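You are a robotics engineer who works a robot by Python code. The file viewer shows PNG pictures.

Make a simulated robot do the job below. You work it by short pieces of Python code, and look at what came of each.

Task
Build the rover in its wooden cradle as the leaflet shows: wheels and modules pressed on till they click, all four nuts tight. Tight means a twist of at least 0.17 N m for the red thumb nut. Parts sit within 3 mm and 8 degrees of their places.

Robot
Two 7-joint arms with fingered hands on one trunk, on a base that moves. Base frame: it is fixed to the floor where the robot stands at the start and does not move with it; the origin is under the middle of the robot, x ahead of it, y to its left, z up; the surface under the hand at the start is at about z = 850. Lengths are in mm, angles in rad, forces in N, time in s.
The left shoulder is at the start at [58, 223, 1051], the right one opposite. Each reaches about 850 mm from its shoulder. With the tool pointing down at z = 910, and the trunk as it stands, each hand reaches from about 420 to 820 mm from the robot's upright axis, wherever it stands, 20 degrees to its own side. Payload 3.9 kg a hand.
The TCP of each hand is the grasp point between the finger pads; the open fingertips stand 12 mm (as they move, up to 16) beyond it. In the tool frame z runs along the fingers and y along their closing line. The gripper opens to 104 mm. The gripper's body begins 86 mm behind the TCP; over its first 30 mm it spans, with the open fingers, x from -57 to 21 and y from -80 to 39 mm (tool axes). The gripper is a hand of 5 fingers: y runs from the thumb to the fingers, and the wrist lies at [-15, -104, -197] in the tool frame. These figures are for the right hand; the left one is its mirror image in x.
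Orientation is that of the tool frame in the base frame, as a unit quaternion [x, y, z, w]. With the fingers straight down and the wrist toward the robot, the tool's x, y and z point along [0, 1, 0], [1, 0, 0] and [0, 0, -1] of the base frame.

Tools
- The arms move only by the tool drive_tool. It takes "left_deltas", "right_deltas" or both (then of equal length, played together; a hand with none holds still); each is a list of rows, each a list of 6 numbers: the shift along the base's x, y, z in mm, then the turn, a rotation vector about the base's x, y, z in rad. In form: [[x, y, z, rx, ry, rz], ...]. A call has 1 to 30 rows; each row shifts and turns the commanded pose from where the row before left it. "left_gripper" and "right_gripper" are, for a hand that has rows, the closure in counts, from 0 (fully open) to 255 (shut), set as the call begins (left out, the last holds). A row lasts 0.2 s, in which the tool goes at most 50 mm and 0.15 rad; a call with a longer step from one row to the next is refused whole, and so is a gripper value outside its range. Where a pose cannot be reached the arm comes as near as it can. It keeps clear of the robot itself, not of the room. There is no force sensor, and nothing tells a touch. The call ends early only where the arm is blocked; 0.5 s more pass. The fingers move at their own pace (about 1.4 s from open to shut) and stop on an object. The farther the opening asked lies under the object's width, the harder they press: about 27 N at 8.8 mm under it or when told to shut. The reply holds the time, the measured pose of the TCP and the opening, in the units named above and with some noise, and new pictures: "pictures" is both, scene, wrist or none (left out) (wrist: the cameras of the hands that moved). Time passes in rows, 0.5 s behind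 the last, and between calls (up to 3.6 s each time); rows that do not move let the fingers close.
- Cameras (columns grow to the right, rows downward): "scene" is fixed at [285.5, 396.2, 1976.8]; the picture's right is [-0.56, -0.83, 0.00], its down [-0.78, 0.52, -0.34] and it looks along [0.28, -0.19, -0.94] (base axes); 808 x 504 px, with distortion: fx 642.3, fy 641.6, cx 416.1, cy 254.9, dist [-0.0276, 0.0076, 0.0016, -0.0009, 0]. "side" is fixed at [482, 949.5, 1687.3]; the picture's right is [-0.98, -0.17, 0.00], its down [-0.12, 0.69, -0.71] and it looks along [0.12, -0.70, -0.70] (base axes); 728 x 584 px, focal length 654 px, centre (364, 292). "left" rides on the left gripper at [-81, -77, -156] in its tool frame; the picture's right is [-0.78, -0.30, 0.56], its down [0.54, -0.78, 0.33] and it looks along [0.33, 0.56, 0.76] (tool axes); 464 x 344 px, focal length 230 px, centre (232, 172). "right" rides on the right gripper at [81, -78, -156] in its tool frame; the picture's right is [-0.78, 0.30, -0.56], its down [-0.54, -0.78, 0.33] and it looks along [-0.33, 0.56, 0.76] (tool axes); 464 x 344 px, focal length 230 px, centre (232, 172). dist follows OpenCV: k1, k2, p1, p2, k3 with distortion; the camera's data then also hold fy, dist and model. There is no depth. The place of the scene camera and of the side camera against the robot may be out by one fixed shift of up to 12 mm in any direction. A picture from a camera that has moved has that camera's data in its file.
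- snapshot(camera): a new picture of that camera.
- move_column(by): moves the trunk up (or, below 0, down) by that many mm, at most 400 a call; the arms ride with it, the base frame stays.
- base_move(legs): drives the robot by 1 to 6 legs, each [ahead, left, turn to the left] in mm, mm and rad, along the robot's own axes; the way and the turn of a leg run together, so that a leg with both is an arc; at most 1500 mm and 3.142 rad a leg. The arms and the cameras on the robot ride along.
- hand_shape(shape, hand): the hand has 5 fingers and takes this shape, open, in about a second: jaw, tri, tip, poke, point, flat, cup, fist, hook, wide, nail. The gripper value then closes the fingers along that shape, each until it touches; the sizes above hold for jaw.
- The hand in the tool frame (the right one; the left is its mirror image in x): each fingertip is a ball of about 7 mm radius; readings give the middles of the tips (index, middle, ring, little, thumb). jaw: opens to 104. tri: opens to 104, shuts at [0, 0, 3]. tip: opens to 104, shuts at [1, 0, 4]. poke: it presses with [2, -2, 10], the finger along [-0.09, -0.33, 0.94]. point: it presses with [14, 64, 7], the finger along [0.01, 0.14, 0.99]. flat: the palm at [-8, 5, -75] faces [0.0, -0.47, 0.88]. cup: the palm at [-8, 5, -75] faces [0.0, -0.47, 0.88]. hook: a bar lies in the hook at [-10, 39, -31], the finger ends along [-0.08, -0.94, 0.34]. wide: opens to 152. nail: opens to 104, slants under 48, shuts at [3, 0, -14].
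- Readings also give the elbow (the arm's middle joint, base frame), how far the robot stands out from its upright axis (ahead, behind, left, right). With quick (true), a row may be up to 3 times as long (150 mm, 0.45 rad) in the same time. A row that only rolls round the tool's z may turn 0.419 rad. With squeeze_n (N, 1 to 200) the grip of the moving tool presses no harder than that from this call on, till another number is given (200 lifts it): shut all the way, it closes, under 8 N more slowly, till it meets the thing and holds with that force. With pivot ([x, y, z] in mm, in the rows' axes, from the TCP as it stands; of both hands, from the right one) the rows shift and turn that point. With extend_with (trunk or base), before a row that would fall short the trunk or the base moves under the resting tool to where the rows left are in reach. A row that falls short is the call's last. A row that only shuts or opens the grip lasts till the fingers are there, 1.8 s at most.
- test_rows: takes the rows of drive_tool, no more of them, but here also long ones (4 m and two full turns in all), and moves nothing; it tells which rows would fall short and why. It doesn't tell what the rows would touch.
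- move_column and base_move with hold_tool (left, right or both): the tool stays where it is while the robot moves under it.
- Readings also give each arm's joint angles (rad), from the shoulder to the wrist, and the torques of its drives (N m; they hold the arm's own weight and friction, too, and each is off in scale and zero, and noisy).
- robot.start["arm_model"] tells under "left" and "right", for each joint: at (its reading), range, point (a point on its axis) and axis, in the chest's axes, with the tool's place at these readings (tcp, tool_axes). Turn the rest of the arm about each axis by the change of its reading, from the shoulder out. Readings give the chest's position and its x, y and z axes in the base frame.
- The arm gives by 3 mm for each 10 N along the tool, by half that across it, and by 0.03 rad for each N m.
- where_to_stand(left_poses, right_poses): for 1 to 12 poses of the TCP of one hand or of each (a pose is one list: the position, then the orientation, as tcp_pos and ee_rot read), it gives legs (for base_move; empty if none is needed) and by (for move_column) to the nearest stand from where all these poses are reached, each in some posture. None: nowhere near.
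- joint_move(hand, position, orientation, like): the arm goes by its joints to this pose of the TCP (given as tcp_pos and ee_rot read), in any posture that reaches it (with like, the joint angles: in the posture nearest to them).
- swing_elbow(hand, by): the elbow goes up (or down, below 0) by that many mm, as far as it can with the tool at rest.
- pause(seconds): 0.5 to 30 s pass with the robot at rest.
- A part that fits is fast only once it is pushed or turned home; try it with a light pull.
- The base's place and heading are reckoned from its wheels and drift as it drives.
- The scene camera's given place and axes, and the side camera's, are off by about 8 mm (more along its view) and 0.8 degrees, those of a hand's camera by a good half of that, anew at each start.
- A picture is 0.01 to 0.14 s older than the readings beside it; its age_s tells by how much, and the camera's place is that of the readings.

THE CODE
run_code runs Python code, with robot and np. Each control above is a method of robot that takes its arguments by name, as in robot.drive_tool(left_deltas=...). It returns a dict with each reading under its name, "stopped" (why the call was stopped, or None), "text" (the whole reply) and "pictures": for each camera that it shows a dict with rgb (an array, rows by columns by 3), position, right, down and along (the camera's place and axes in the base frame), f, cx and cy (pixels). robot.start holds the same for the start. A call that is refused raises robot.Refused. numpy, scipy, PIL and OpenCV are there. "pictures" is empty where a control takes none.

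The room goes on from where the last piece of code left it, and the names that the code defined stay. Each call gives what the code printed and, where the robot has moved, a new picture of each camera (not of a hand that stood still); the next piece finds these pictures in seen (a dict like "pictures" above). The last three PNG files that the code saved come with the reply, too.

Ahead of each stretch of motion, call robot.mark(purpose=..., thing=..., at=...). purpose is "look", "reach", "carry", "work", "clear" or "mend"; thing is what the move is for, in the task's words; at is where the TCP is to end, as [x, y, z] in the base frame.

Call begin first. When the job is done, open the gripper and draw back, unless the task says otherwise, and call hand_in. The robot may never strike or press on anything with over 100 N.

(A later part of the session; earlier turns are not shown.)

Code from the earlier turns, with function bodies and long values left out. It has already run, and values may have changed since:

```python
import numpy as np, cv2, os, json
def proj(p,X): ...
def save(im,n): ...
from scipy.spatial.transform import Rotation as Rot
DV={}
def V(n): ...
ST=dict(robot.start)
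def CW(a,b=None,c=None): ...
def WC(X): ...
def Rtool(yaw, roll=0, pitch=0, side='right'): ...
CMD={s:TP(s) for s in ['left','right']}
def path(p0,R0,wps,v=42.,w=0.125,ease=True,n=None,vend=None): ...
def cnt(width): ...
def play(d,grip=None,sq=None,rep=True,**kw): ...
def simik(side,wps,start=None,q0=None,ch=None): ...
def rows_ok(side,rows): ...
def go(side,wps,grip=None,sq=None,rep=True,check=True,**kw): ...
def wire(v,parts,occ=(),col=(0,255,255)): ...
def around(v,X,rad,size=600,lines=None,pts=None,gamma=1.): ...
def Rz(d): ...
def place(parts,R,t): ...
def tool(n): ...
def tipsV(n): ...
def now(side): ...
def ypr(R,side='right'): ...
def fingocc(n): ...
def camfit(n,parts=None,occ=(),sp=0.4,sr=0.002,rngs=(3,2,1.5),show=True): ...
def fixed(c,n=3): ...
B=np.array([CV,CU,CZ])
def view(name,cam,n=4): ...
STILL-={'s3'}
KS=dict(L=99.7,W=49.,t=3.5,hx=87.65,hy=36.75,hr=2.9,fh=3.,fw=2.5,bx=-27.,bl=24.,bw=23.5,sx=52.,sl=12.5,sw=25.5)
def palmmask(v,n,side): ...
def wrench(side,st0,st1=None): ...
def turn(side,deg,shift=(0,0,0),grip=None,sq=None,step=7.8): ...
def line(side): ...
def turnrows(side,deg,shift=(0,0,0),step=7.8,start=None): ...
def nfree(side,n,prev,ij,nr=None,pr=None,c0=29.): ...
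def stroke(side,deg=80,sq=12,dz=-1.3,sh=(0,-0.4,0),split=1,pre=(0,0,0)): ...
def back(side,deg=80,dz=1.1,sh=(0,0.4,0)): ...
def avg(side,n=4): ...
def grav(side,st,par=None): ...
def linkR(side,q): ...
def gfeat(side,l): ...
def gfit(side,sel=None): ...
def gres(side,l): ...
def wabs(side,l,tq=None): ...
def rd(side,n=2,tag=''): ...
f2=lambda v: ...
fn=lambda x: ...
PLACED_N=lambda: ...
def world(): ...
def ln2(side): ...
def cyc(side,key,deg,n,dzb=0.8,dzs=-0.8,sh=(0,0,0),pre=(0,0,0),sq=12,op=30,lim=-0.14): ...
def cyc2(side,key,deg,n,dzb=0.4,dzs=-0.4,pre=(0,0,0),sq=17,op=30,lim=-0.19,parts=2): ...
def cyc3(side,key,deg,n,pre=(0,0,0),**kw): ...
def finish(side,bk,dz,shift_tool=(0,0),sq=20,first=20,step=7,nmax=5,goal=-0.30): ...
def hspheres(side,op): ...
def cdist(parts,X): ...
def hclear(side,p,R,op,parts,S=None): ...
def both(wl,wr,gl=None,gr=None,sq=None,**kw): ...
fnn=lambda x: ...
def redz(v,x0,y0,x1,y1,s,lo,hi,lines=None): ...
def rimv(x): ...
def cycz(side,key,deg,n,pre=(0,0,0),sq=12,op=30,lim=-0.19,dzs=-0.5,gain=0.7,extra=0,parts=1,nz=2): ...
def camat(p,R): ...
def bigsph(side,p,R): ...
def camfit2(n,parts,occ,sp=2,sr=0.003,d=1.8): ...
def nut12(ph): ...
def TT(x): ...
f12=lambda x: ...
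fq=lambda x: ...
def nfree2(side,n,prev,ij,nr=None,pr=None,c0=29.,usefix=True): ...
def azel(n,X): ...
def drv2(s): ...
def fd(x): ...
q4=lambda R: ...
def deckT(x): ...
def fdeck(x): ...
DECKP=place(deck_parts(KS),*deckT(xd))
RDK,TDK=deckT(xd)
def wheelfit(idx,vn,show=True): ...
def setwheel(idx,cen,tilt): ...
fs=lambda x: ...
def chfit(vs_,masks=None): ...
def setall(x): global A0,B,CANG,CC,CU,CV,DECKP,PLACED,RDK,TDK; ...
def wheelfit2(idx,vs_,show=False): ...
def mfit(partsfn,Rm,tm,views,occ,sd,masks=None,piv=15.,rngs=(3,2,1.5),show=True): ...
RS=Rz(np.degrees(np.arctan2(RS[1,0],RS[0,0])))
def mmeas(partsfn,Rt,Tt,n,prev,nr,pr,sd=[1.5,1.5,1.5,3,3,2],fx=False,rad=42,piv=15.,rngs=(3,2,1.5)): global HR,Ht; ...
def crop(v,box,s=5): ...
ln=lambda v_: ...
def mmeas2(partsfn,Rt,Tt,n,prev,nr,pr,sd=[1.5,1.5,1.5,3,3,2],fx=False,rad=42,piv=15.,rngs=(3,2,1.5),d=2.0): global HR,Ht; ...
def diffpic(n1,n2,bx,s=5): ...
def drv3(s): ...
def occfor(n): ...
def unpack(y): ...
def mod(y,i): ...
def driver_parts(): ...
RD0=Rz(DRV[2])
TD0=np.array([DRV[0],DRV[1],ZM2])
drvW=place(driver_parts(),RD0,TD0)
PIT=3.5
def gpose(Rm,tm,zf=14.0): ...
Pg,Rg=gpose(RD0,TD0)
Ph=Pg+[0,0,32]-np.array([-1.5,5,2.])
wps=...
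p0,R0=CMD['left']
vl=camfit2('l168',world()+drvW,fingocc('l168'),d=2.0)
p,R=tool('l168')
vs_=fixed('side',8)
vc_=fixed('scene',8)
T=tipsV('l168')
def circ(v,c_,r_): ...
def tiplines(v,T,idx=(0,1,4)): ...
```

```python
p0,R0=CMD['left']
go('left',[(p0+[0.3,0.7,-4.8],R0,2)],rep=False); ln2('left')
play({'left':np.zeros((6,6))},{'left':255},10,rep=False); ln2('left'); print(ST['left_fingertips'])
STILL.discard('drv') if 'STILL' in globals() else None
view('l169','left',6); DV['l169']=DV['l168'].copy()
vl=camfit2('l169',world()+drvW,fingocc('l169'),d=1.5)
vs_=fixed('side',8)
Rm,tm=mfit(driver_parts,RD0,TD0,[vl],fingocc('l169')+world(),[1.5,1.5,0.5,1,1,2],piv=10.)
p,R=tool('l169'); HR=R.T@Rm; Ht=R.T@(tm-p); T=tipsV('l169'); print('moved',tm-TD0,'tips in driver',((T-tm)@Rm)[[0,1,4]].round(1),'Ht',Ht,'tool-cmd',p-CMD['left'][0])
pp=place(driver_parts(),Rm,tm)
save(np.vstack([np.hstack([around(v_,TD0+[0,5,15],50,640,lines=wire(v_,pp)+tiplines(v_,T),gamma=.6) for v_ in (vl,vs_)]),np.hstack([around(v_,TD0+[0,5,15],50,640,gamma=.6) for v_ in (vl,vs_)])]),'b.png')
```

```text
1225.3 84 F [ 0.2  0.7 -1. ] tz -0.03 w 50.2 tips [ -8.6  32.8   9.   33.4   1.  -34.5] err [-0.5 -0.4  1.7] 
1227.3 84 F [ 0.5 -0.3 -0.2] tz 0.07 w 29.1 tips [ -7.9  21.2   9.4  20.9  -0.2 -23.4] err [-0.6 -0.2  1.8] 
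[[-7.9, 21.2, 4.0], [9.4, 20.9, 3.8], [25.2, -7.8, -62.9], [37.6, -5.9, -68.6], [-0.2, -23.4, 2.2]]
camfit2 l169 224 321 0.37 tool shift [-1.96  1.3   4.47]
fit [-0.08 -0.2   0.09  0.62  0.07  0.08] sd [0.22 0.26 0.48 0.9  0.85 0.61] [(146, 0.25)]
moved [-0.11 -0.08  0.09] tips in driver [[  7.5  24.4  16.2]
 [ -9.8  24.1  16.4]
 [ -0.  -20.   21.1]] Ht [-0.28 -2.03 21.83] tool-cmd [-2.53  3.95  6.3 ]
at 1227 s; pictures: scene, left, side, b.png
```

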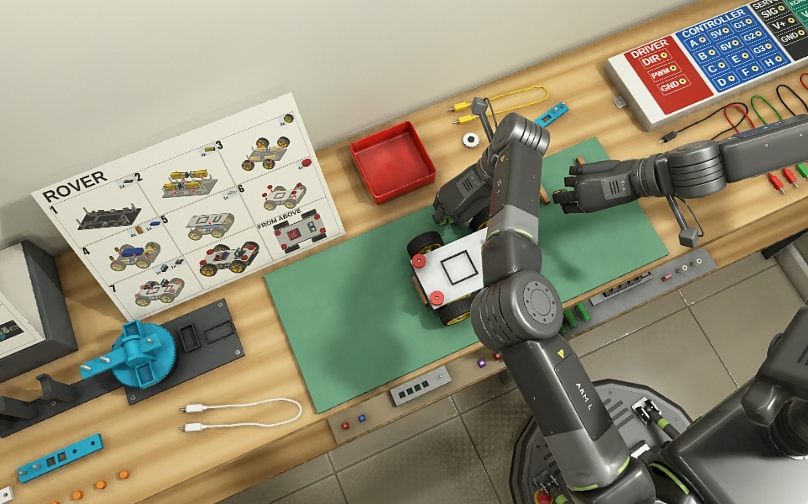

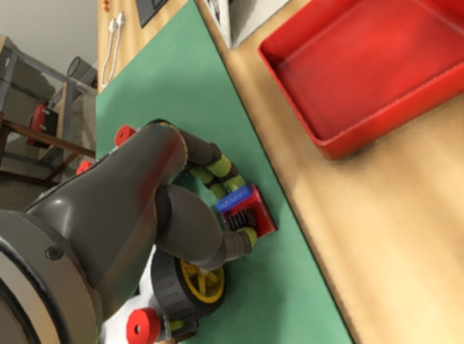

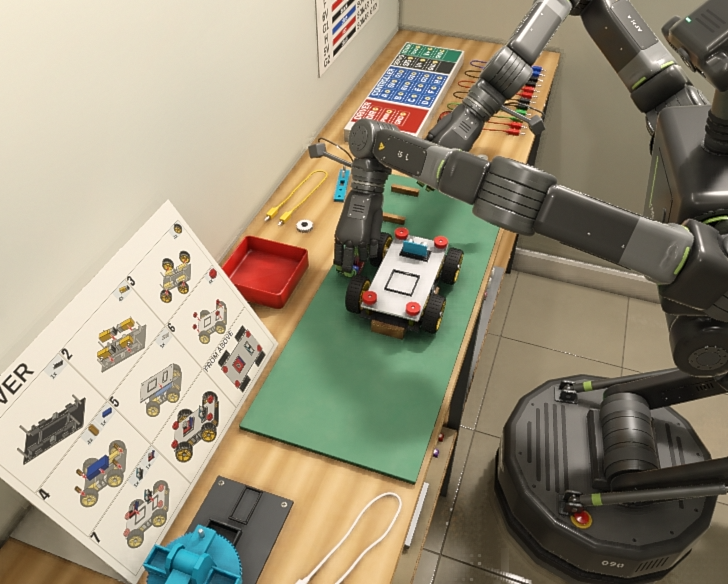

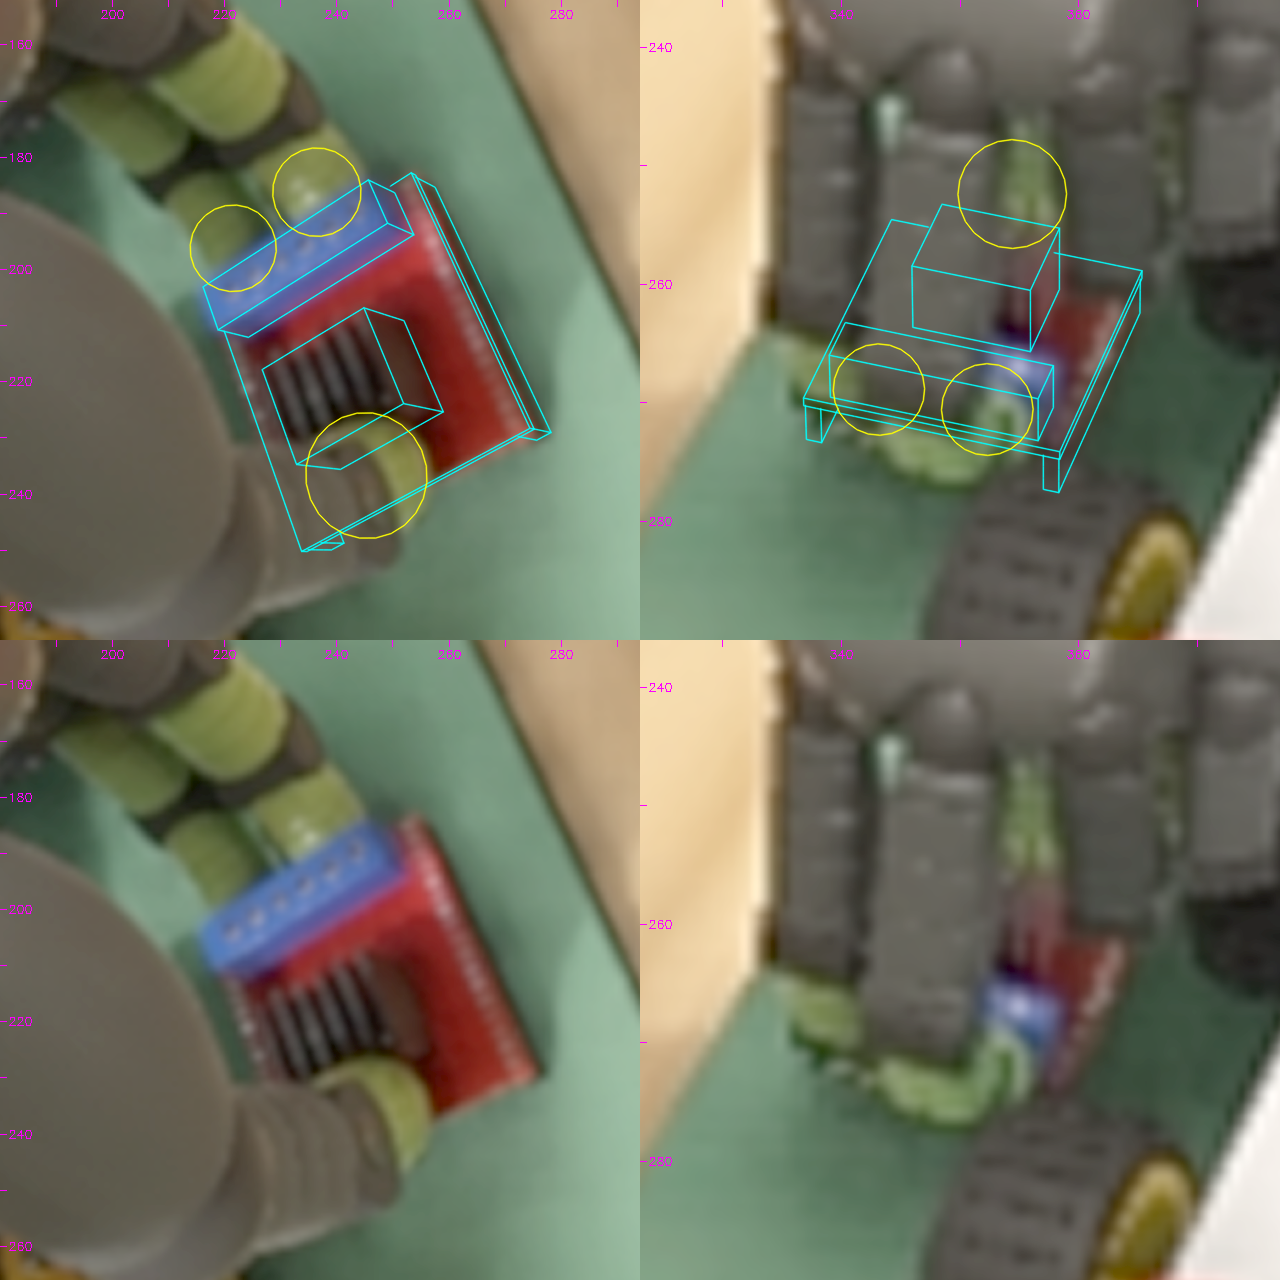

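```python
RQ=RS@Rz(-90); TQ=TDK+RDK@[KS['bx'],0,0]; TQ[2]=CW(0,29,27.1)[2]
print('terminal dir',B@RQ[:,1],'up',RQ[:,2],WC(TQ))
Rq=RQ@HR.T; Pq=TQ-Rq@Ht; off=np.array([-1.5,6.5,4.5])
print(ypr(Rq,'left'),Pq)
p0,R0=CMD['left']
Rq=Rq@(tool('l169')[1].T@R0)
Ph=Pq+[0,0,13]-off
wps2=[(p0+[2,0,60],Rtool(80,0,PIT,'left')),(np.array([655,80,962.]),Rtool(45,0,PIT,'left')),(np.array([600,125,964.]),Rtool(-45,0,PIT,'left')),(Ph+[0,0,12],Rtool(-95,0,PIT,'left')),(Ph,Rq,2)]
first=[(p0+[0.5,0,22],R0,3)]
rows,Ps,Rs=path(*first[0][:2],wps2); print(len(rows))
cor=np.array([[x_,y_,z_] for x_ in(-21,0,21) for y_ in(-22,0,22) for z_ in(0,9)])
print([round(float(cdist(world(),(p_+[-2,4,3]+R_@Ht)+cor@(R_@HR).T).min()),1) for p_,R_ in zip(Ps,Rs)])
print([float(hclear('left',p_+[-2,4,3],R_,8,world())[0]) for p_,R_ in zip(Ps,Rs)])
simik('left',first+wps2)
print(rows_ok('left',path(*CMD['left'],first+wps2[:3])[0]))
```

```text
terminal dir [-0. -1.  0.] up [0. 0. 1.] [ 0.06 29.01 27.1 ]
[-98.93   3.96   0.03] [565.72 142.08 932.9 ]
29
[14.4, 14.2, 11.2, 8.8, 15.0, 14.6, 18.9, 17.0, 19.1, 15.9, 16.0, 19.4, 21.8, 21.1, 21.3, 21.9, 22.8, 23.9, 23.0, 22.2, 21.2, 22.8, 25.9, 26.6, 24.7, 22.5, 20.1, 16.7, 10.4, 7.2]
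[20.8, 23.4, 22.0, 19.2, 24.7, 21.7, 19.2, 23.1, 26.4, 26.1, 26.1, 27.2, 28.8, 29.7, 30.9, 32.5, 34.3, 34.9, 33.2, 31.6, 29.8, 27.3, 33.9, 30.9, 29.6, 29.9, 29.9, 26.3, 19.8, 16.6]
[672.  68. 897.] q [ 2.04 -0.03 -2.12  0.83  1.7  -1.74  2.18] err 0.0 0.000 elbow [ 410.  163. 1141.] wrist [ 647.  -22. 1100.]
[673.  68. 935.] q [ 2.11 -0.02 -2.1   0.83  1.71 -1.76  2.09] err 0.0 0.000 elbow [ 404.  165. 1161.] wrist [ 643.  -20. 1138.]
[655.  80. 962.] q [ 2.26  0.24 -2.05  1.31  1.57 -1.5   1.76] err 0.0 0.000 elbow [ 380.  250. 1204.] wrist [ 579.   25. 1165.]
[600. 125. 964.] q [ 2.15  0.78 -1.8   1.61  1.85 -1.03  0.03] err 0.0 0.000 elbow [ 323.  406. 1147.] wrist [ 545.  201. 1167.]
[567. 136. 953.] q [ 1.97  0.74 -1.61  1.4   2.21 -1.39 -1.  ] err 0.0 0.000 elbow [ 343.  396. 1111.] wrist [ 590.  226. 1157.]
[567. 136. 941.] q [ 1.95  0.72 -1.61  1.38  2.21 -1.41 -1.08] err 0.0 0.000 elbow [ 348.  391. 1106.] wrist [ 596.  222. 1146.]
every row is in reach
at 1227 s; pictures: scene, side
```

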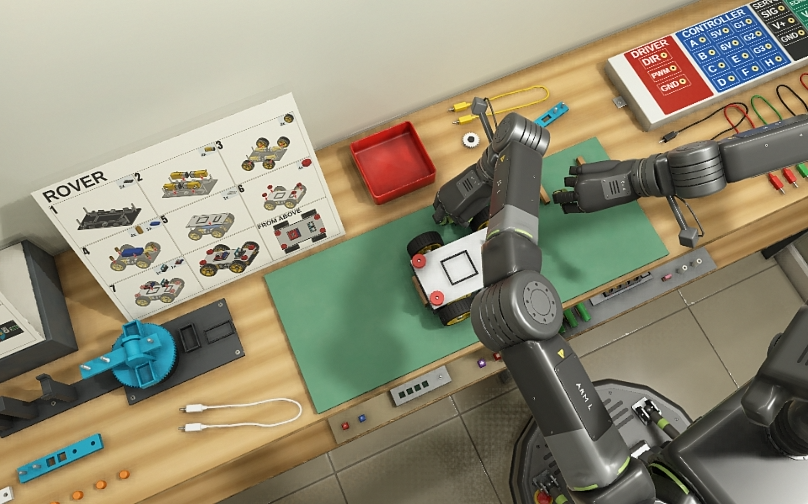

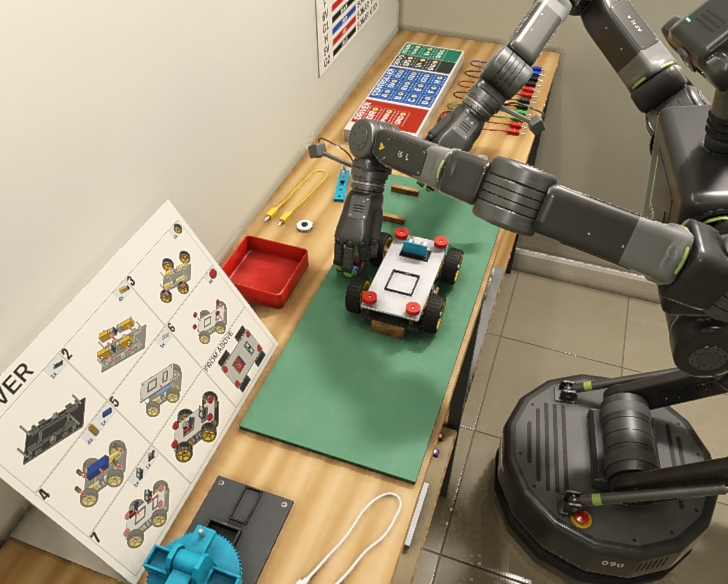

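```python
robot.mark(purpose='carry',thing='driver module',at=[float(v) for v in Ph-[0,0,13]])
wps2[0]=(p0+[4,0,62],Rtool(80,0,PIT,'left')); wps2[1]=(np.array([658,80,965.]),Rtool(45,0,PIT,'left'))
go('left',first,rep=False); ln2('left')
view('l170','left',4); DV['l170']=DV['l169'].copy(); vl=V('l170'); p,R=tool('l170')
Rm,tm=mfit(driver_parts,R@HR,p+R@Ht,[vl],fingocc('l170'),[1.5,1.5,1.5,3,3,2],piv=10.)
dH=R.T@(tm-p)-Ht; dA=np.degrees(Rot.from_matrix((R.T@Rm)@HR.T).as_rotvec()); print('in-hand change',dH,dA)
pp=place(driver_parts(),Rm,tm); save(around(vl,tm+[0,0,12],50,700,lines=wire(vl,pp),gamma=.6),'c.png')
if 26<ST['left_width']<32 and np.abs(dH).max()<2.5 and np.abs(dA).max()<4:
    go('left',wps2); ln2('left')
    Rm,tm,e,er=mmeas2(driver_parts,RQ,TQ,'l171','l166','r165','r164',piv=10.,rad=45)
```

```text
1228.4 84 F [-0.4  0.2  0.5] tz -0.05 w 29.0 tips [ -7.9  21.2   9.4  20.9  -0.2 -23.4] err [ 0.1 -0.4  3. ] 
fit [0.29 0.04 0.14 3.05 1.01 0.16] sd [0.43 0.42 1.02 1.5  2.1  0.76] [(132, 0.23)]
in-hand change [-0.14  0.56 -0.19] [-3.1   0.85 -0.21]
left t=1234.7 at [565.7  137.6  943.76] err [-1.52  2.02  2.36] rot err [-0.14  0.2   0.16] read-cam [-1.5  -0.2   0.94] w 30.0 stop None
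1234.7 -99 F [-0.3 -0.   0.8] tz 0.08 w 30.0 tips [ -8.7  21.3   9.4  20.9  -0.2 -23.4] err [-1.8  1.8  2.4] 
camfit2 l171 711 1038 0.37 tool shift [-1.22  2.37  1.53]
camfit2 r165 764 1045 0.25 tool shift [0.73 1.82 0.22]
fit [-0.82  0.83  2.35  1.49  0.09  0.29] sd [0.14 0.22 0.32 0.89 0.84 0.51] [(132, 0.24), (71, 0.34)]
off [-2.31  1.18 14.75] rot [1.42 0.35 0.3 ] tool-cmd [-3.9  6.3  3.9] in hand [-1.1 -3.3 19.6] w 30.0
at 1235 s; pictures: scene, left, side, c.png, b.png
```

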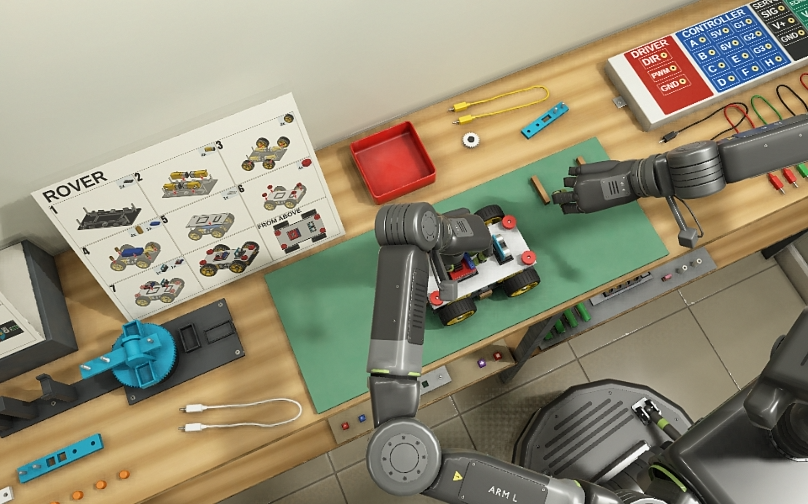

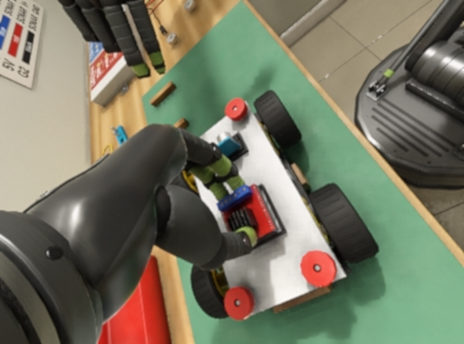

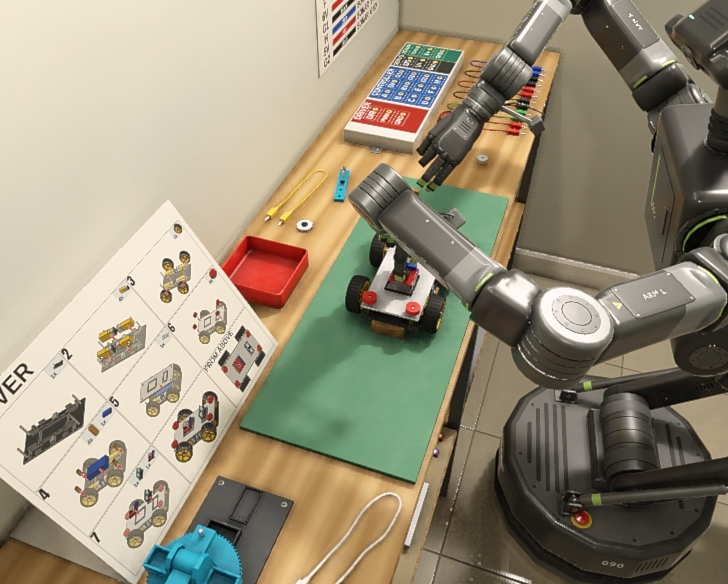

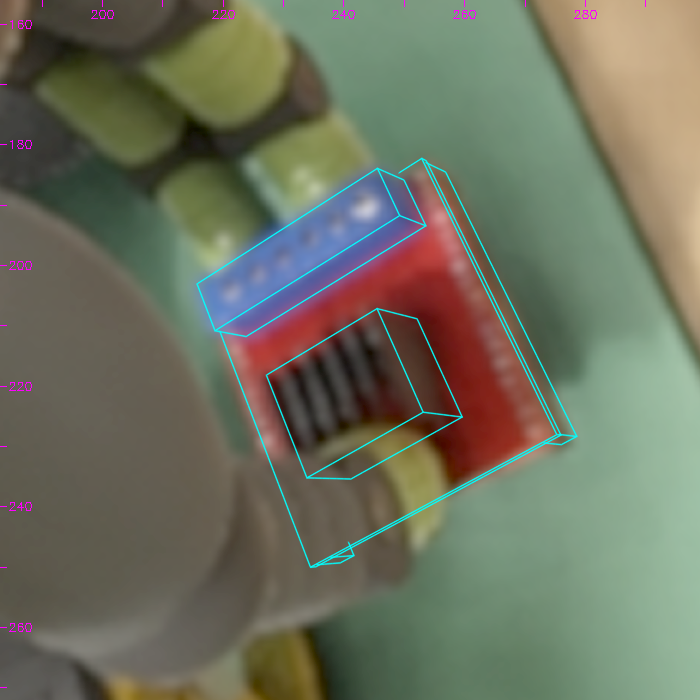

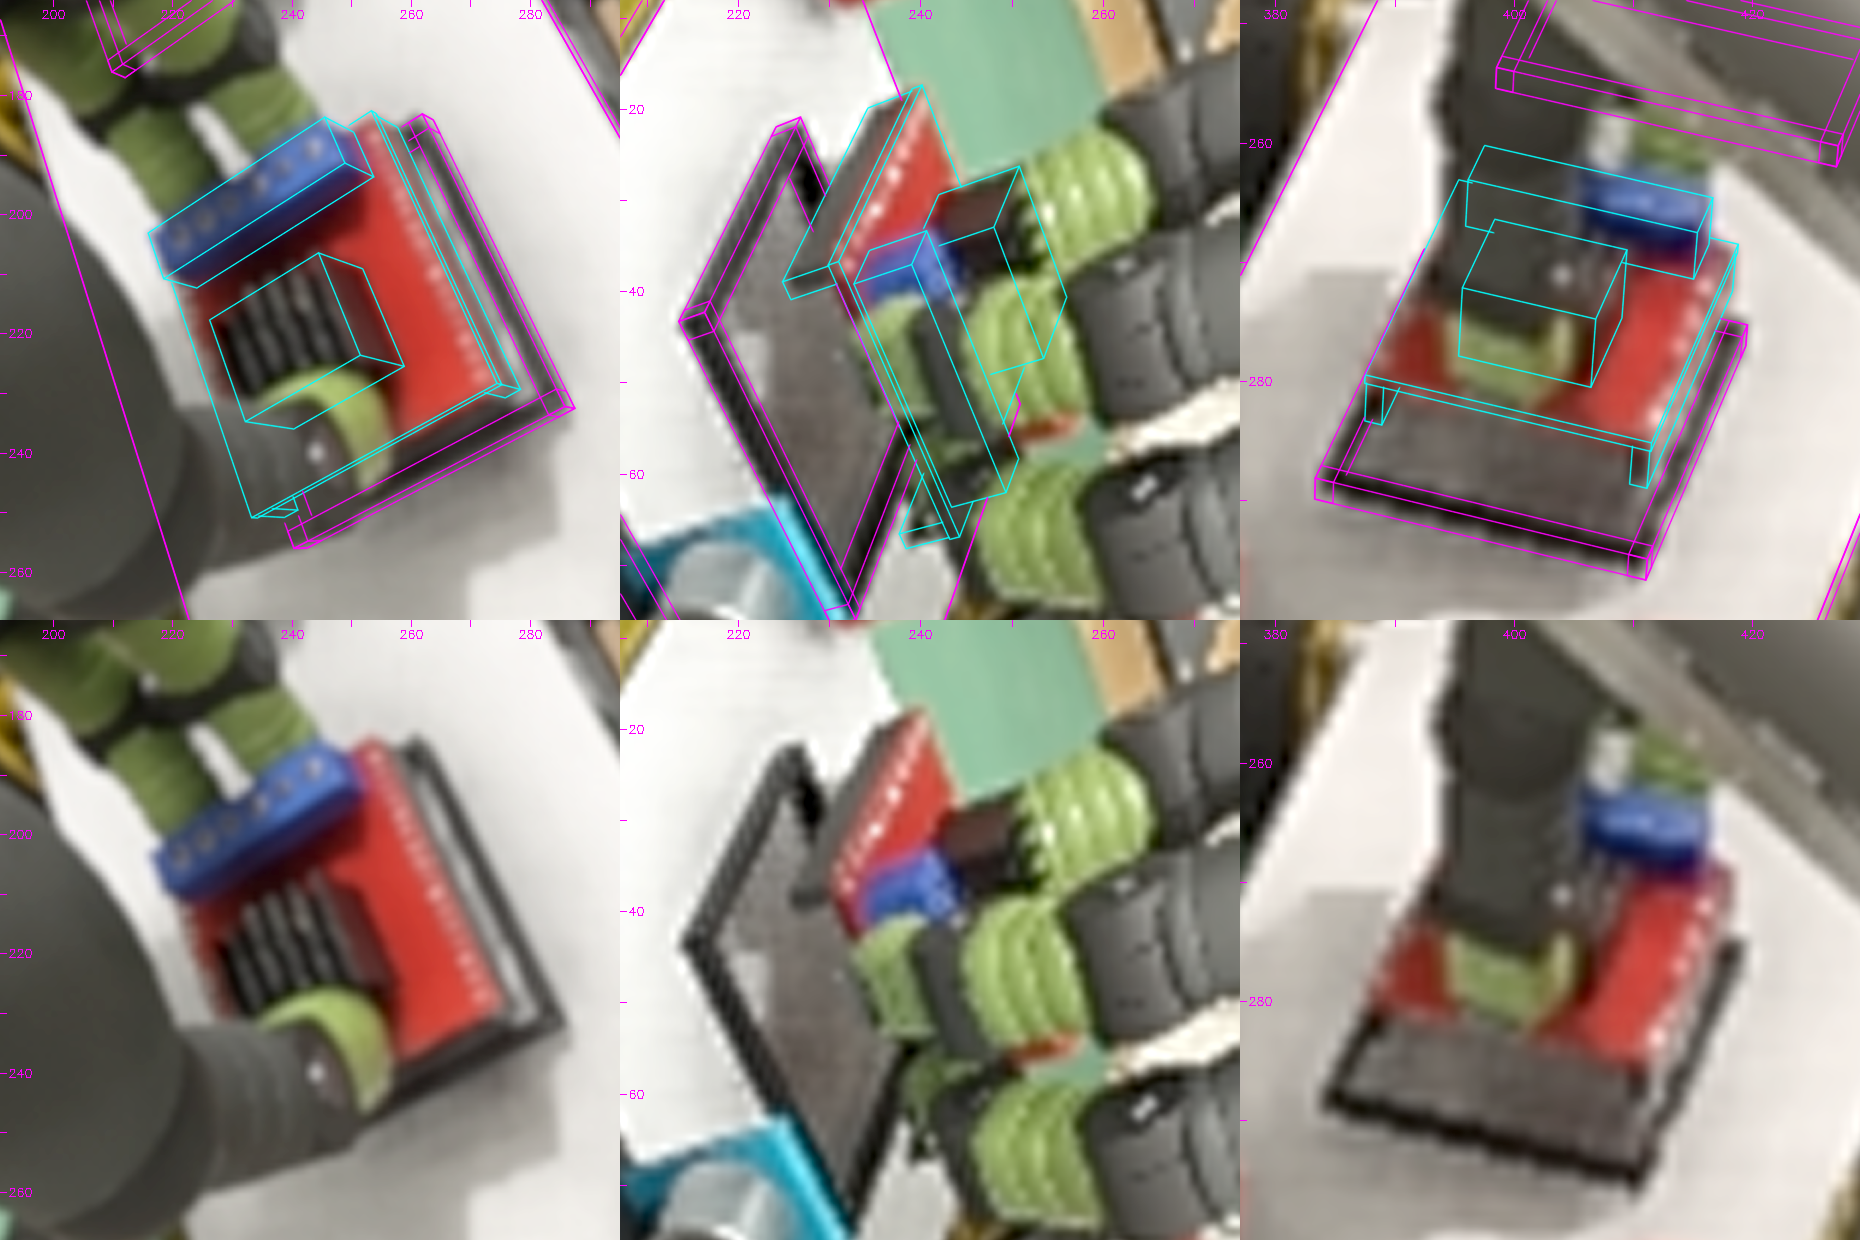

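```python
def mfit4(n,nr,Rm,tm,show=True,use=(0,1,2,3),sd=[1.5,1.5,1.5,3,3,2]):
    fxs=[fixed('side',10),fixed('scene',10)]; vs=[V(n),V(nr)]+fxs; mm=[None,None]+[palmmask(q,n,'left') for q in fxs]
    Rm,tm=mfit(driver_parts,Rm,tm,[vs[i] for i in use],fingocc(n)+world(),sd,[mm[i] for i in use],piv=10.)
    e=B@(tm-TQ); er=np.degrees(B@Rot.from_matrix(Rm@RQ.T).as_rotvec()); print(use,'off',e.round(2),'rot',er.round(2))
    if show:
        pp=place(driver_parts(),Rm,tm); ln=lambda v_:wire(v_,pp)+wire(v_,DECKP,pp,col=(255,0,255))
        save(np.vstack([np.hstack([around(v_,tm+[0,0,5],42,495,lines=ln(v_),gamma=.7) for v_ in vs]),np.hstack([around(v_,tm+[0,0,5],42,495,gamma=.7) for v_ in vs])]),'b.png')
    return Rm,tm
for use in ((0,2),(1,2),(0,1,2)): mfit4('l171','r165',Rm,tm,False,use)
Rm4,tm4=mfit4('l171','r165',Rm,tm)
```

```text
fit [ 0.04 -0.14 -0.25  1.1  -1.13  0.36] sd [0.31 0.45 0.86 1.5  0.97 0.64] [(130, 0.18), (46, 0.53)]
(0, 2) off [-2.07  1.24 14.51] rot [ 2.52 -0.78  0.67]
fit [-0.08 -0.32  0.62 -0.83  0.09 -0.44] sd [0.26 0.6  0.38 0.9  1.2  0.76] [(70, 0.19), (44, 0.31)]
(1, 2) off [-2.4   0.71 15.37] rot [ 0.59  0.44 -0.15]
fit [-0.12  0.09  0.4  -0.16 -0.35 -0.03] sd [0.14 0.22 0.31 0.87 0.81 0.48] [(133, 0.22), (72, 0.26), (47, 0.49)]
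(0, 1, 2) off [-2.36  1.24 15.14] rot [ 1.26 -0.01  0.27]
fit [-0.1   0.09  0.38 -0.26 -0.17  0.03] sd [0.13 0.21 0.3  0.84 0.79 0.47] [(133, 0.21), (73, 0.25), (46, 0.48), (61, 0.23)]
(0, 1, 2, 3) off [-2.37  1.23 15.13] rot [1.17 0.18 0.33]
at 1235 s; pictures: b.png
```

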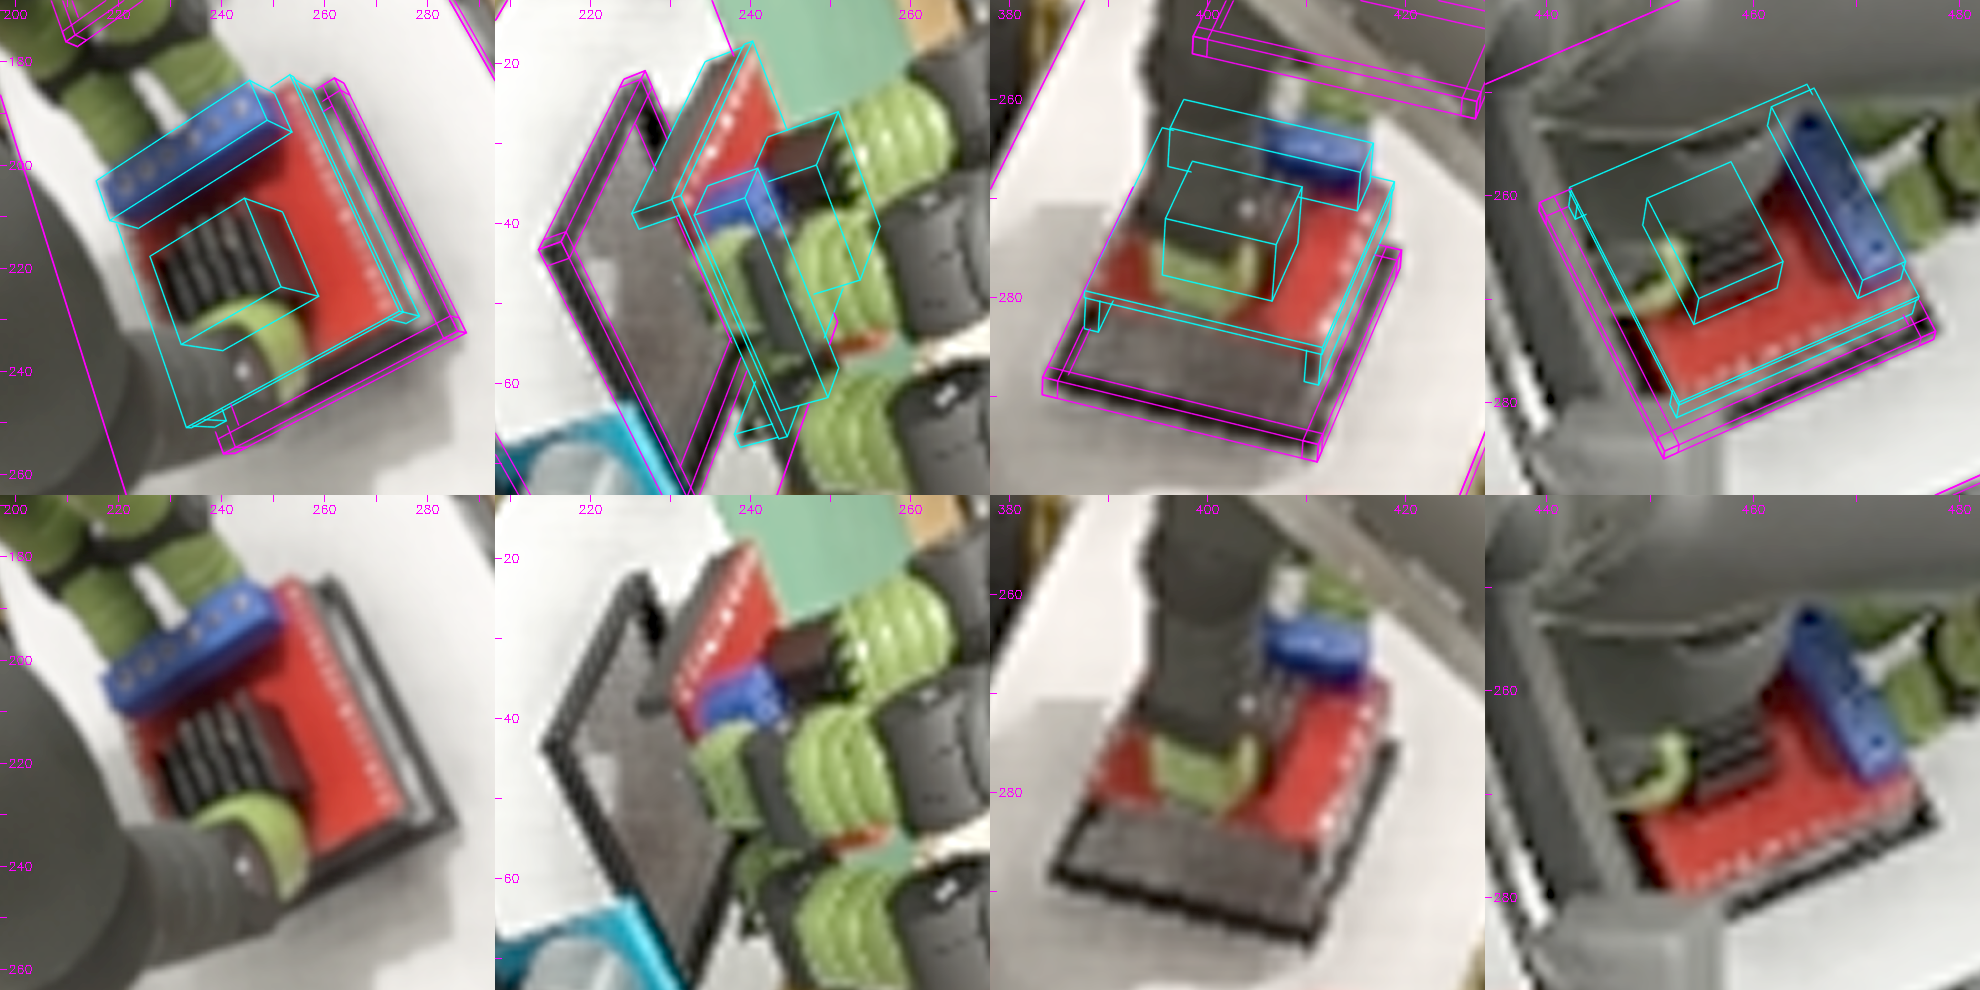

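```python
p,R=tool('l171'); HR=R.T@Rm4; Ht=R.T@(tm4-p)
p0,R0=CMD['left']
dR=Rot.from_rotvec(np.radians([-1.0,-0.1,-0.3])@B).as_matrix()
pn=p0+(dR@(p-tm4)-(p-tm4))+np.array([2.2,-1.15,-8.8])@B
go('left',[(pn,dR@R0,3)],rep=False); ln2('left')
Rm,tm,e,er=mmeas2(driver_parts,RQ,TQ,'l172','l171','r166','r165',piv=10.,rad=45)
Rm4,tm4=mfit4('l172','r166',Rm,tm)
```

```text
1236.5 -100 F [-0.1  0.3  0.3] tz 0.04 w 30.0 tips [ -8.7  21.3   9.4  20.9  -0.2 -23.4] err [-1.7  2.2  2.2] 
camfit2 l172 695 1069 0.37 tool shift [-0.68  1.63  1.85]
camfit2 r166 736 1018 0.25 tool shift [0.65 1.7  0.22]
fit [ 0.01 -0.12 -0.05 -0.81 -0.4  -0.53] sd [0.14 0.24 0.32 0.93 0.89 0.51] [(134, 0.23), (65, 0.26)]
off [ 0.83 -0.33  6.39] rot [-0.6  -0.69 -0.64] tool-cmd [-3.1  6.1  4. ] in hand [-1.1 -3.1 19.2] w 30.0
fit [ 0.01 -0.01 -0.02 -0.53  0.25 -0.11] sd [0.13 0.22 0.31 0.89 0.85 0.48] [(134, 0.24), (64, 0.28), (38, 0.25), (65, 0.13)]
(0, 1, 2, 3) off [ 0.79 -0.43  6.37] rot [-1.13 -0.44 -0.75]
at 1237 s; pictures: scene, left, side, b.png
```

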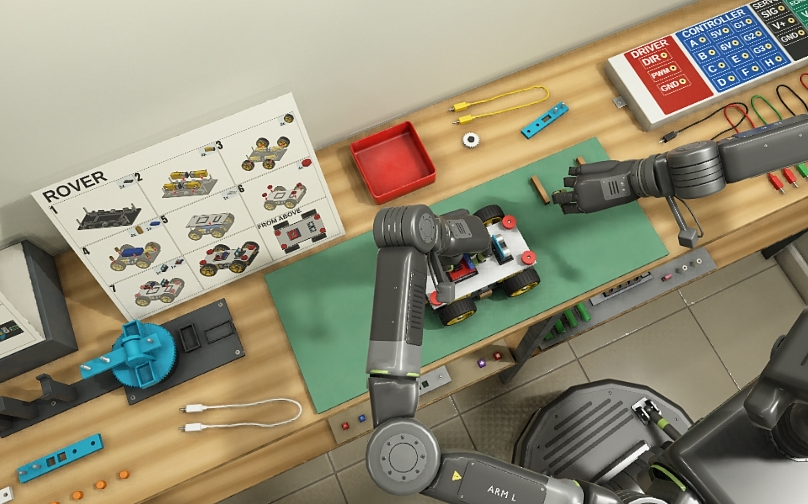

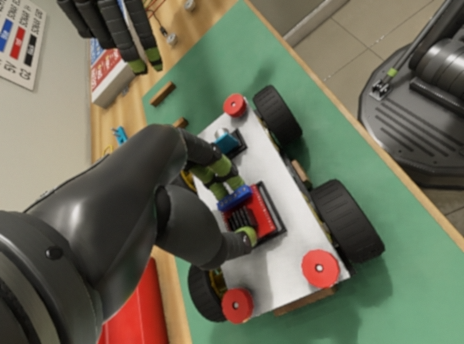

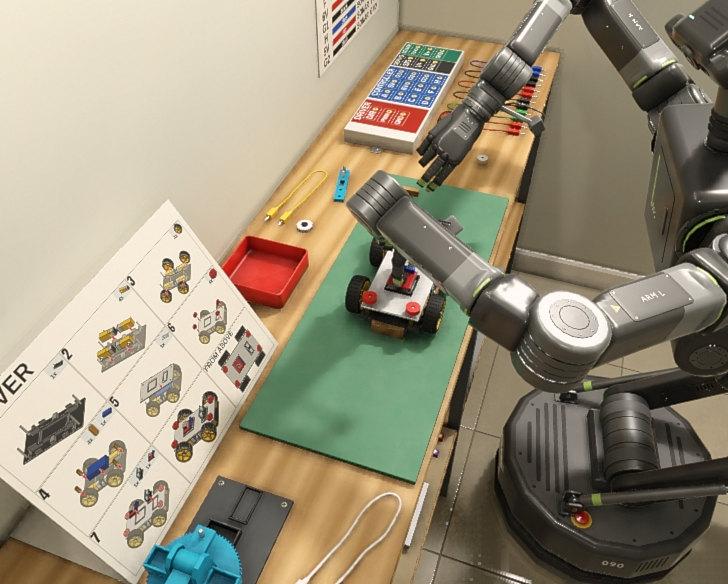

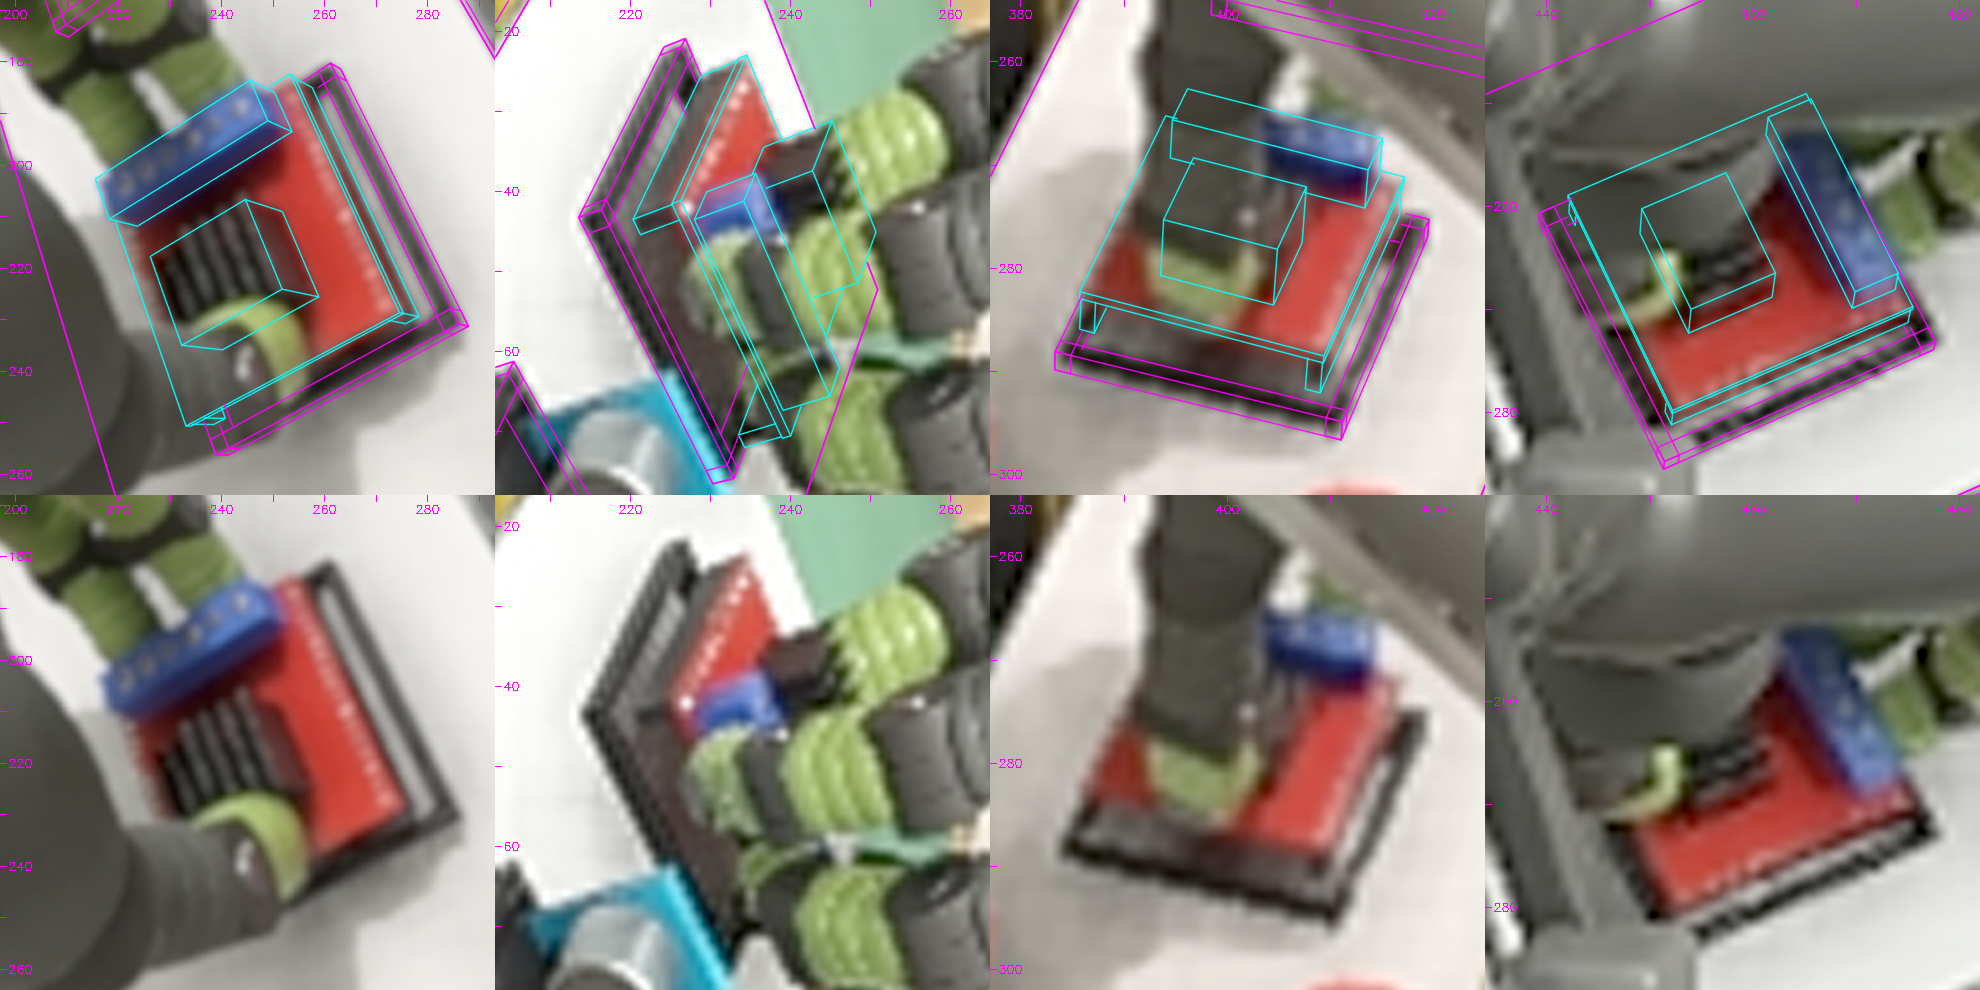

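```python
p,R=tool('l172'); HR=R.T@Rm4; Ht=R.T@(tm4-p)
p0,R0=CMD['left']
dR=Rot.from_rotvec(np.radians([0.4,0.2,0.55])@B).as_matrix(); pc_=p0+(dR@(p-tm4)-(p-tm4))
go('left',[(pc_+np.array([-0.75,0.35,-1.0])@B,dR@R0,1),(pc_+np.array([-0.75,0.35,-4.6])@B,dR@R0,2)],rep=False); ln2('left')
Rm,tm,e,er=mmeas2(driver_parts,RQ,TQ,'l173','l172','r167','r166',piv=10.,rad=45)
Rm4,tm4=mfit4('l173','r167',Rm,tm)
```

```text
1237.8 -99 F [ 0.2  1.7 -0.3] tz -0.04 w 30.2 tips [ -8.7  21.3   9.4  20.9  -0.2 -23.4] err [-0.7  1.8  4.4] 
camfit2 l173 720 1066 0.37 tool shift [-1.18  2.04  0.6 ]
camfit2 r167 744 1046 0.25 tool shift [0.66 1.86 0.36]
fit [ 0.05 -0.22  0.26  0.23 -0.99  0.31] sd [0.14 0.23 0.35 0.97 1.01 0.54] [(135, 0.24), (62, 0.35)]
off [ 0.64 -0.32  3.02] rot [-0.27 -1.15  0.04] tool-cmd [-2.7  6.   5. ] in hand [-0.9 -2.8 19. ] w 30.2
fit [-0.04 -0.02  0.08  0.06 -0.26  0.1 ] sd [0.14 0.22 0.35 0.96 0.95 0.51] [(134, 0.25), (62, 0.35), (32, 0.38), (69, 0.24)]
(0, 1, 2, 3) off [ 0.65 -0.33  3.1 ] rot [-0.2  -1.41  0.14]
at 1238 s; pictures: scene, left, side, b.png
```

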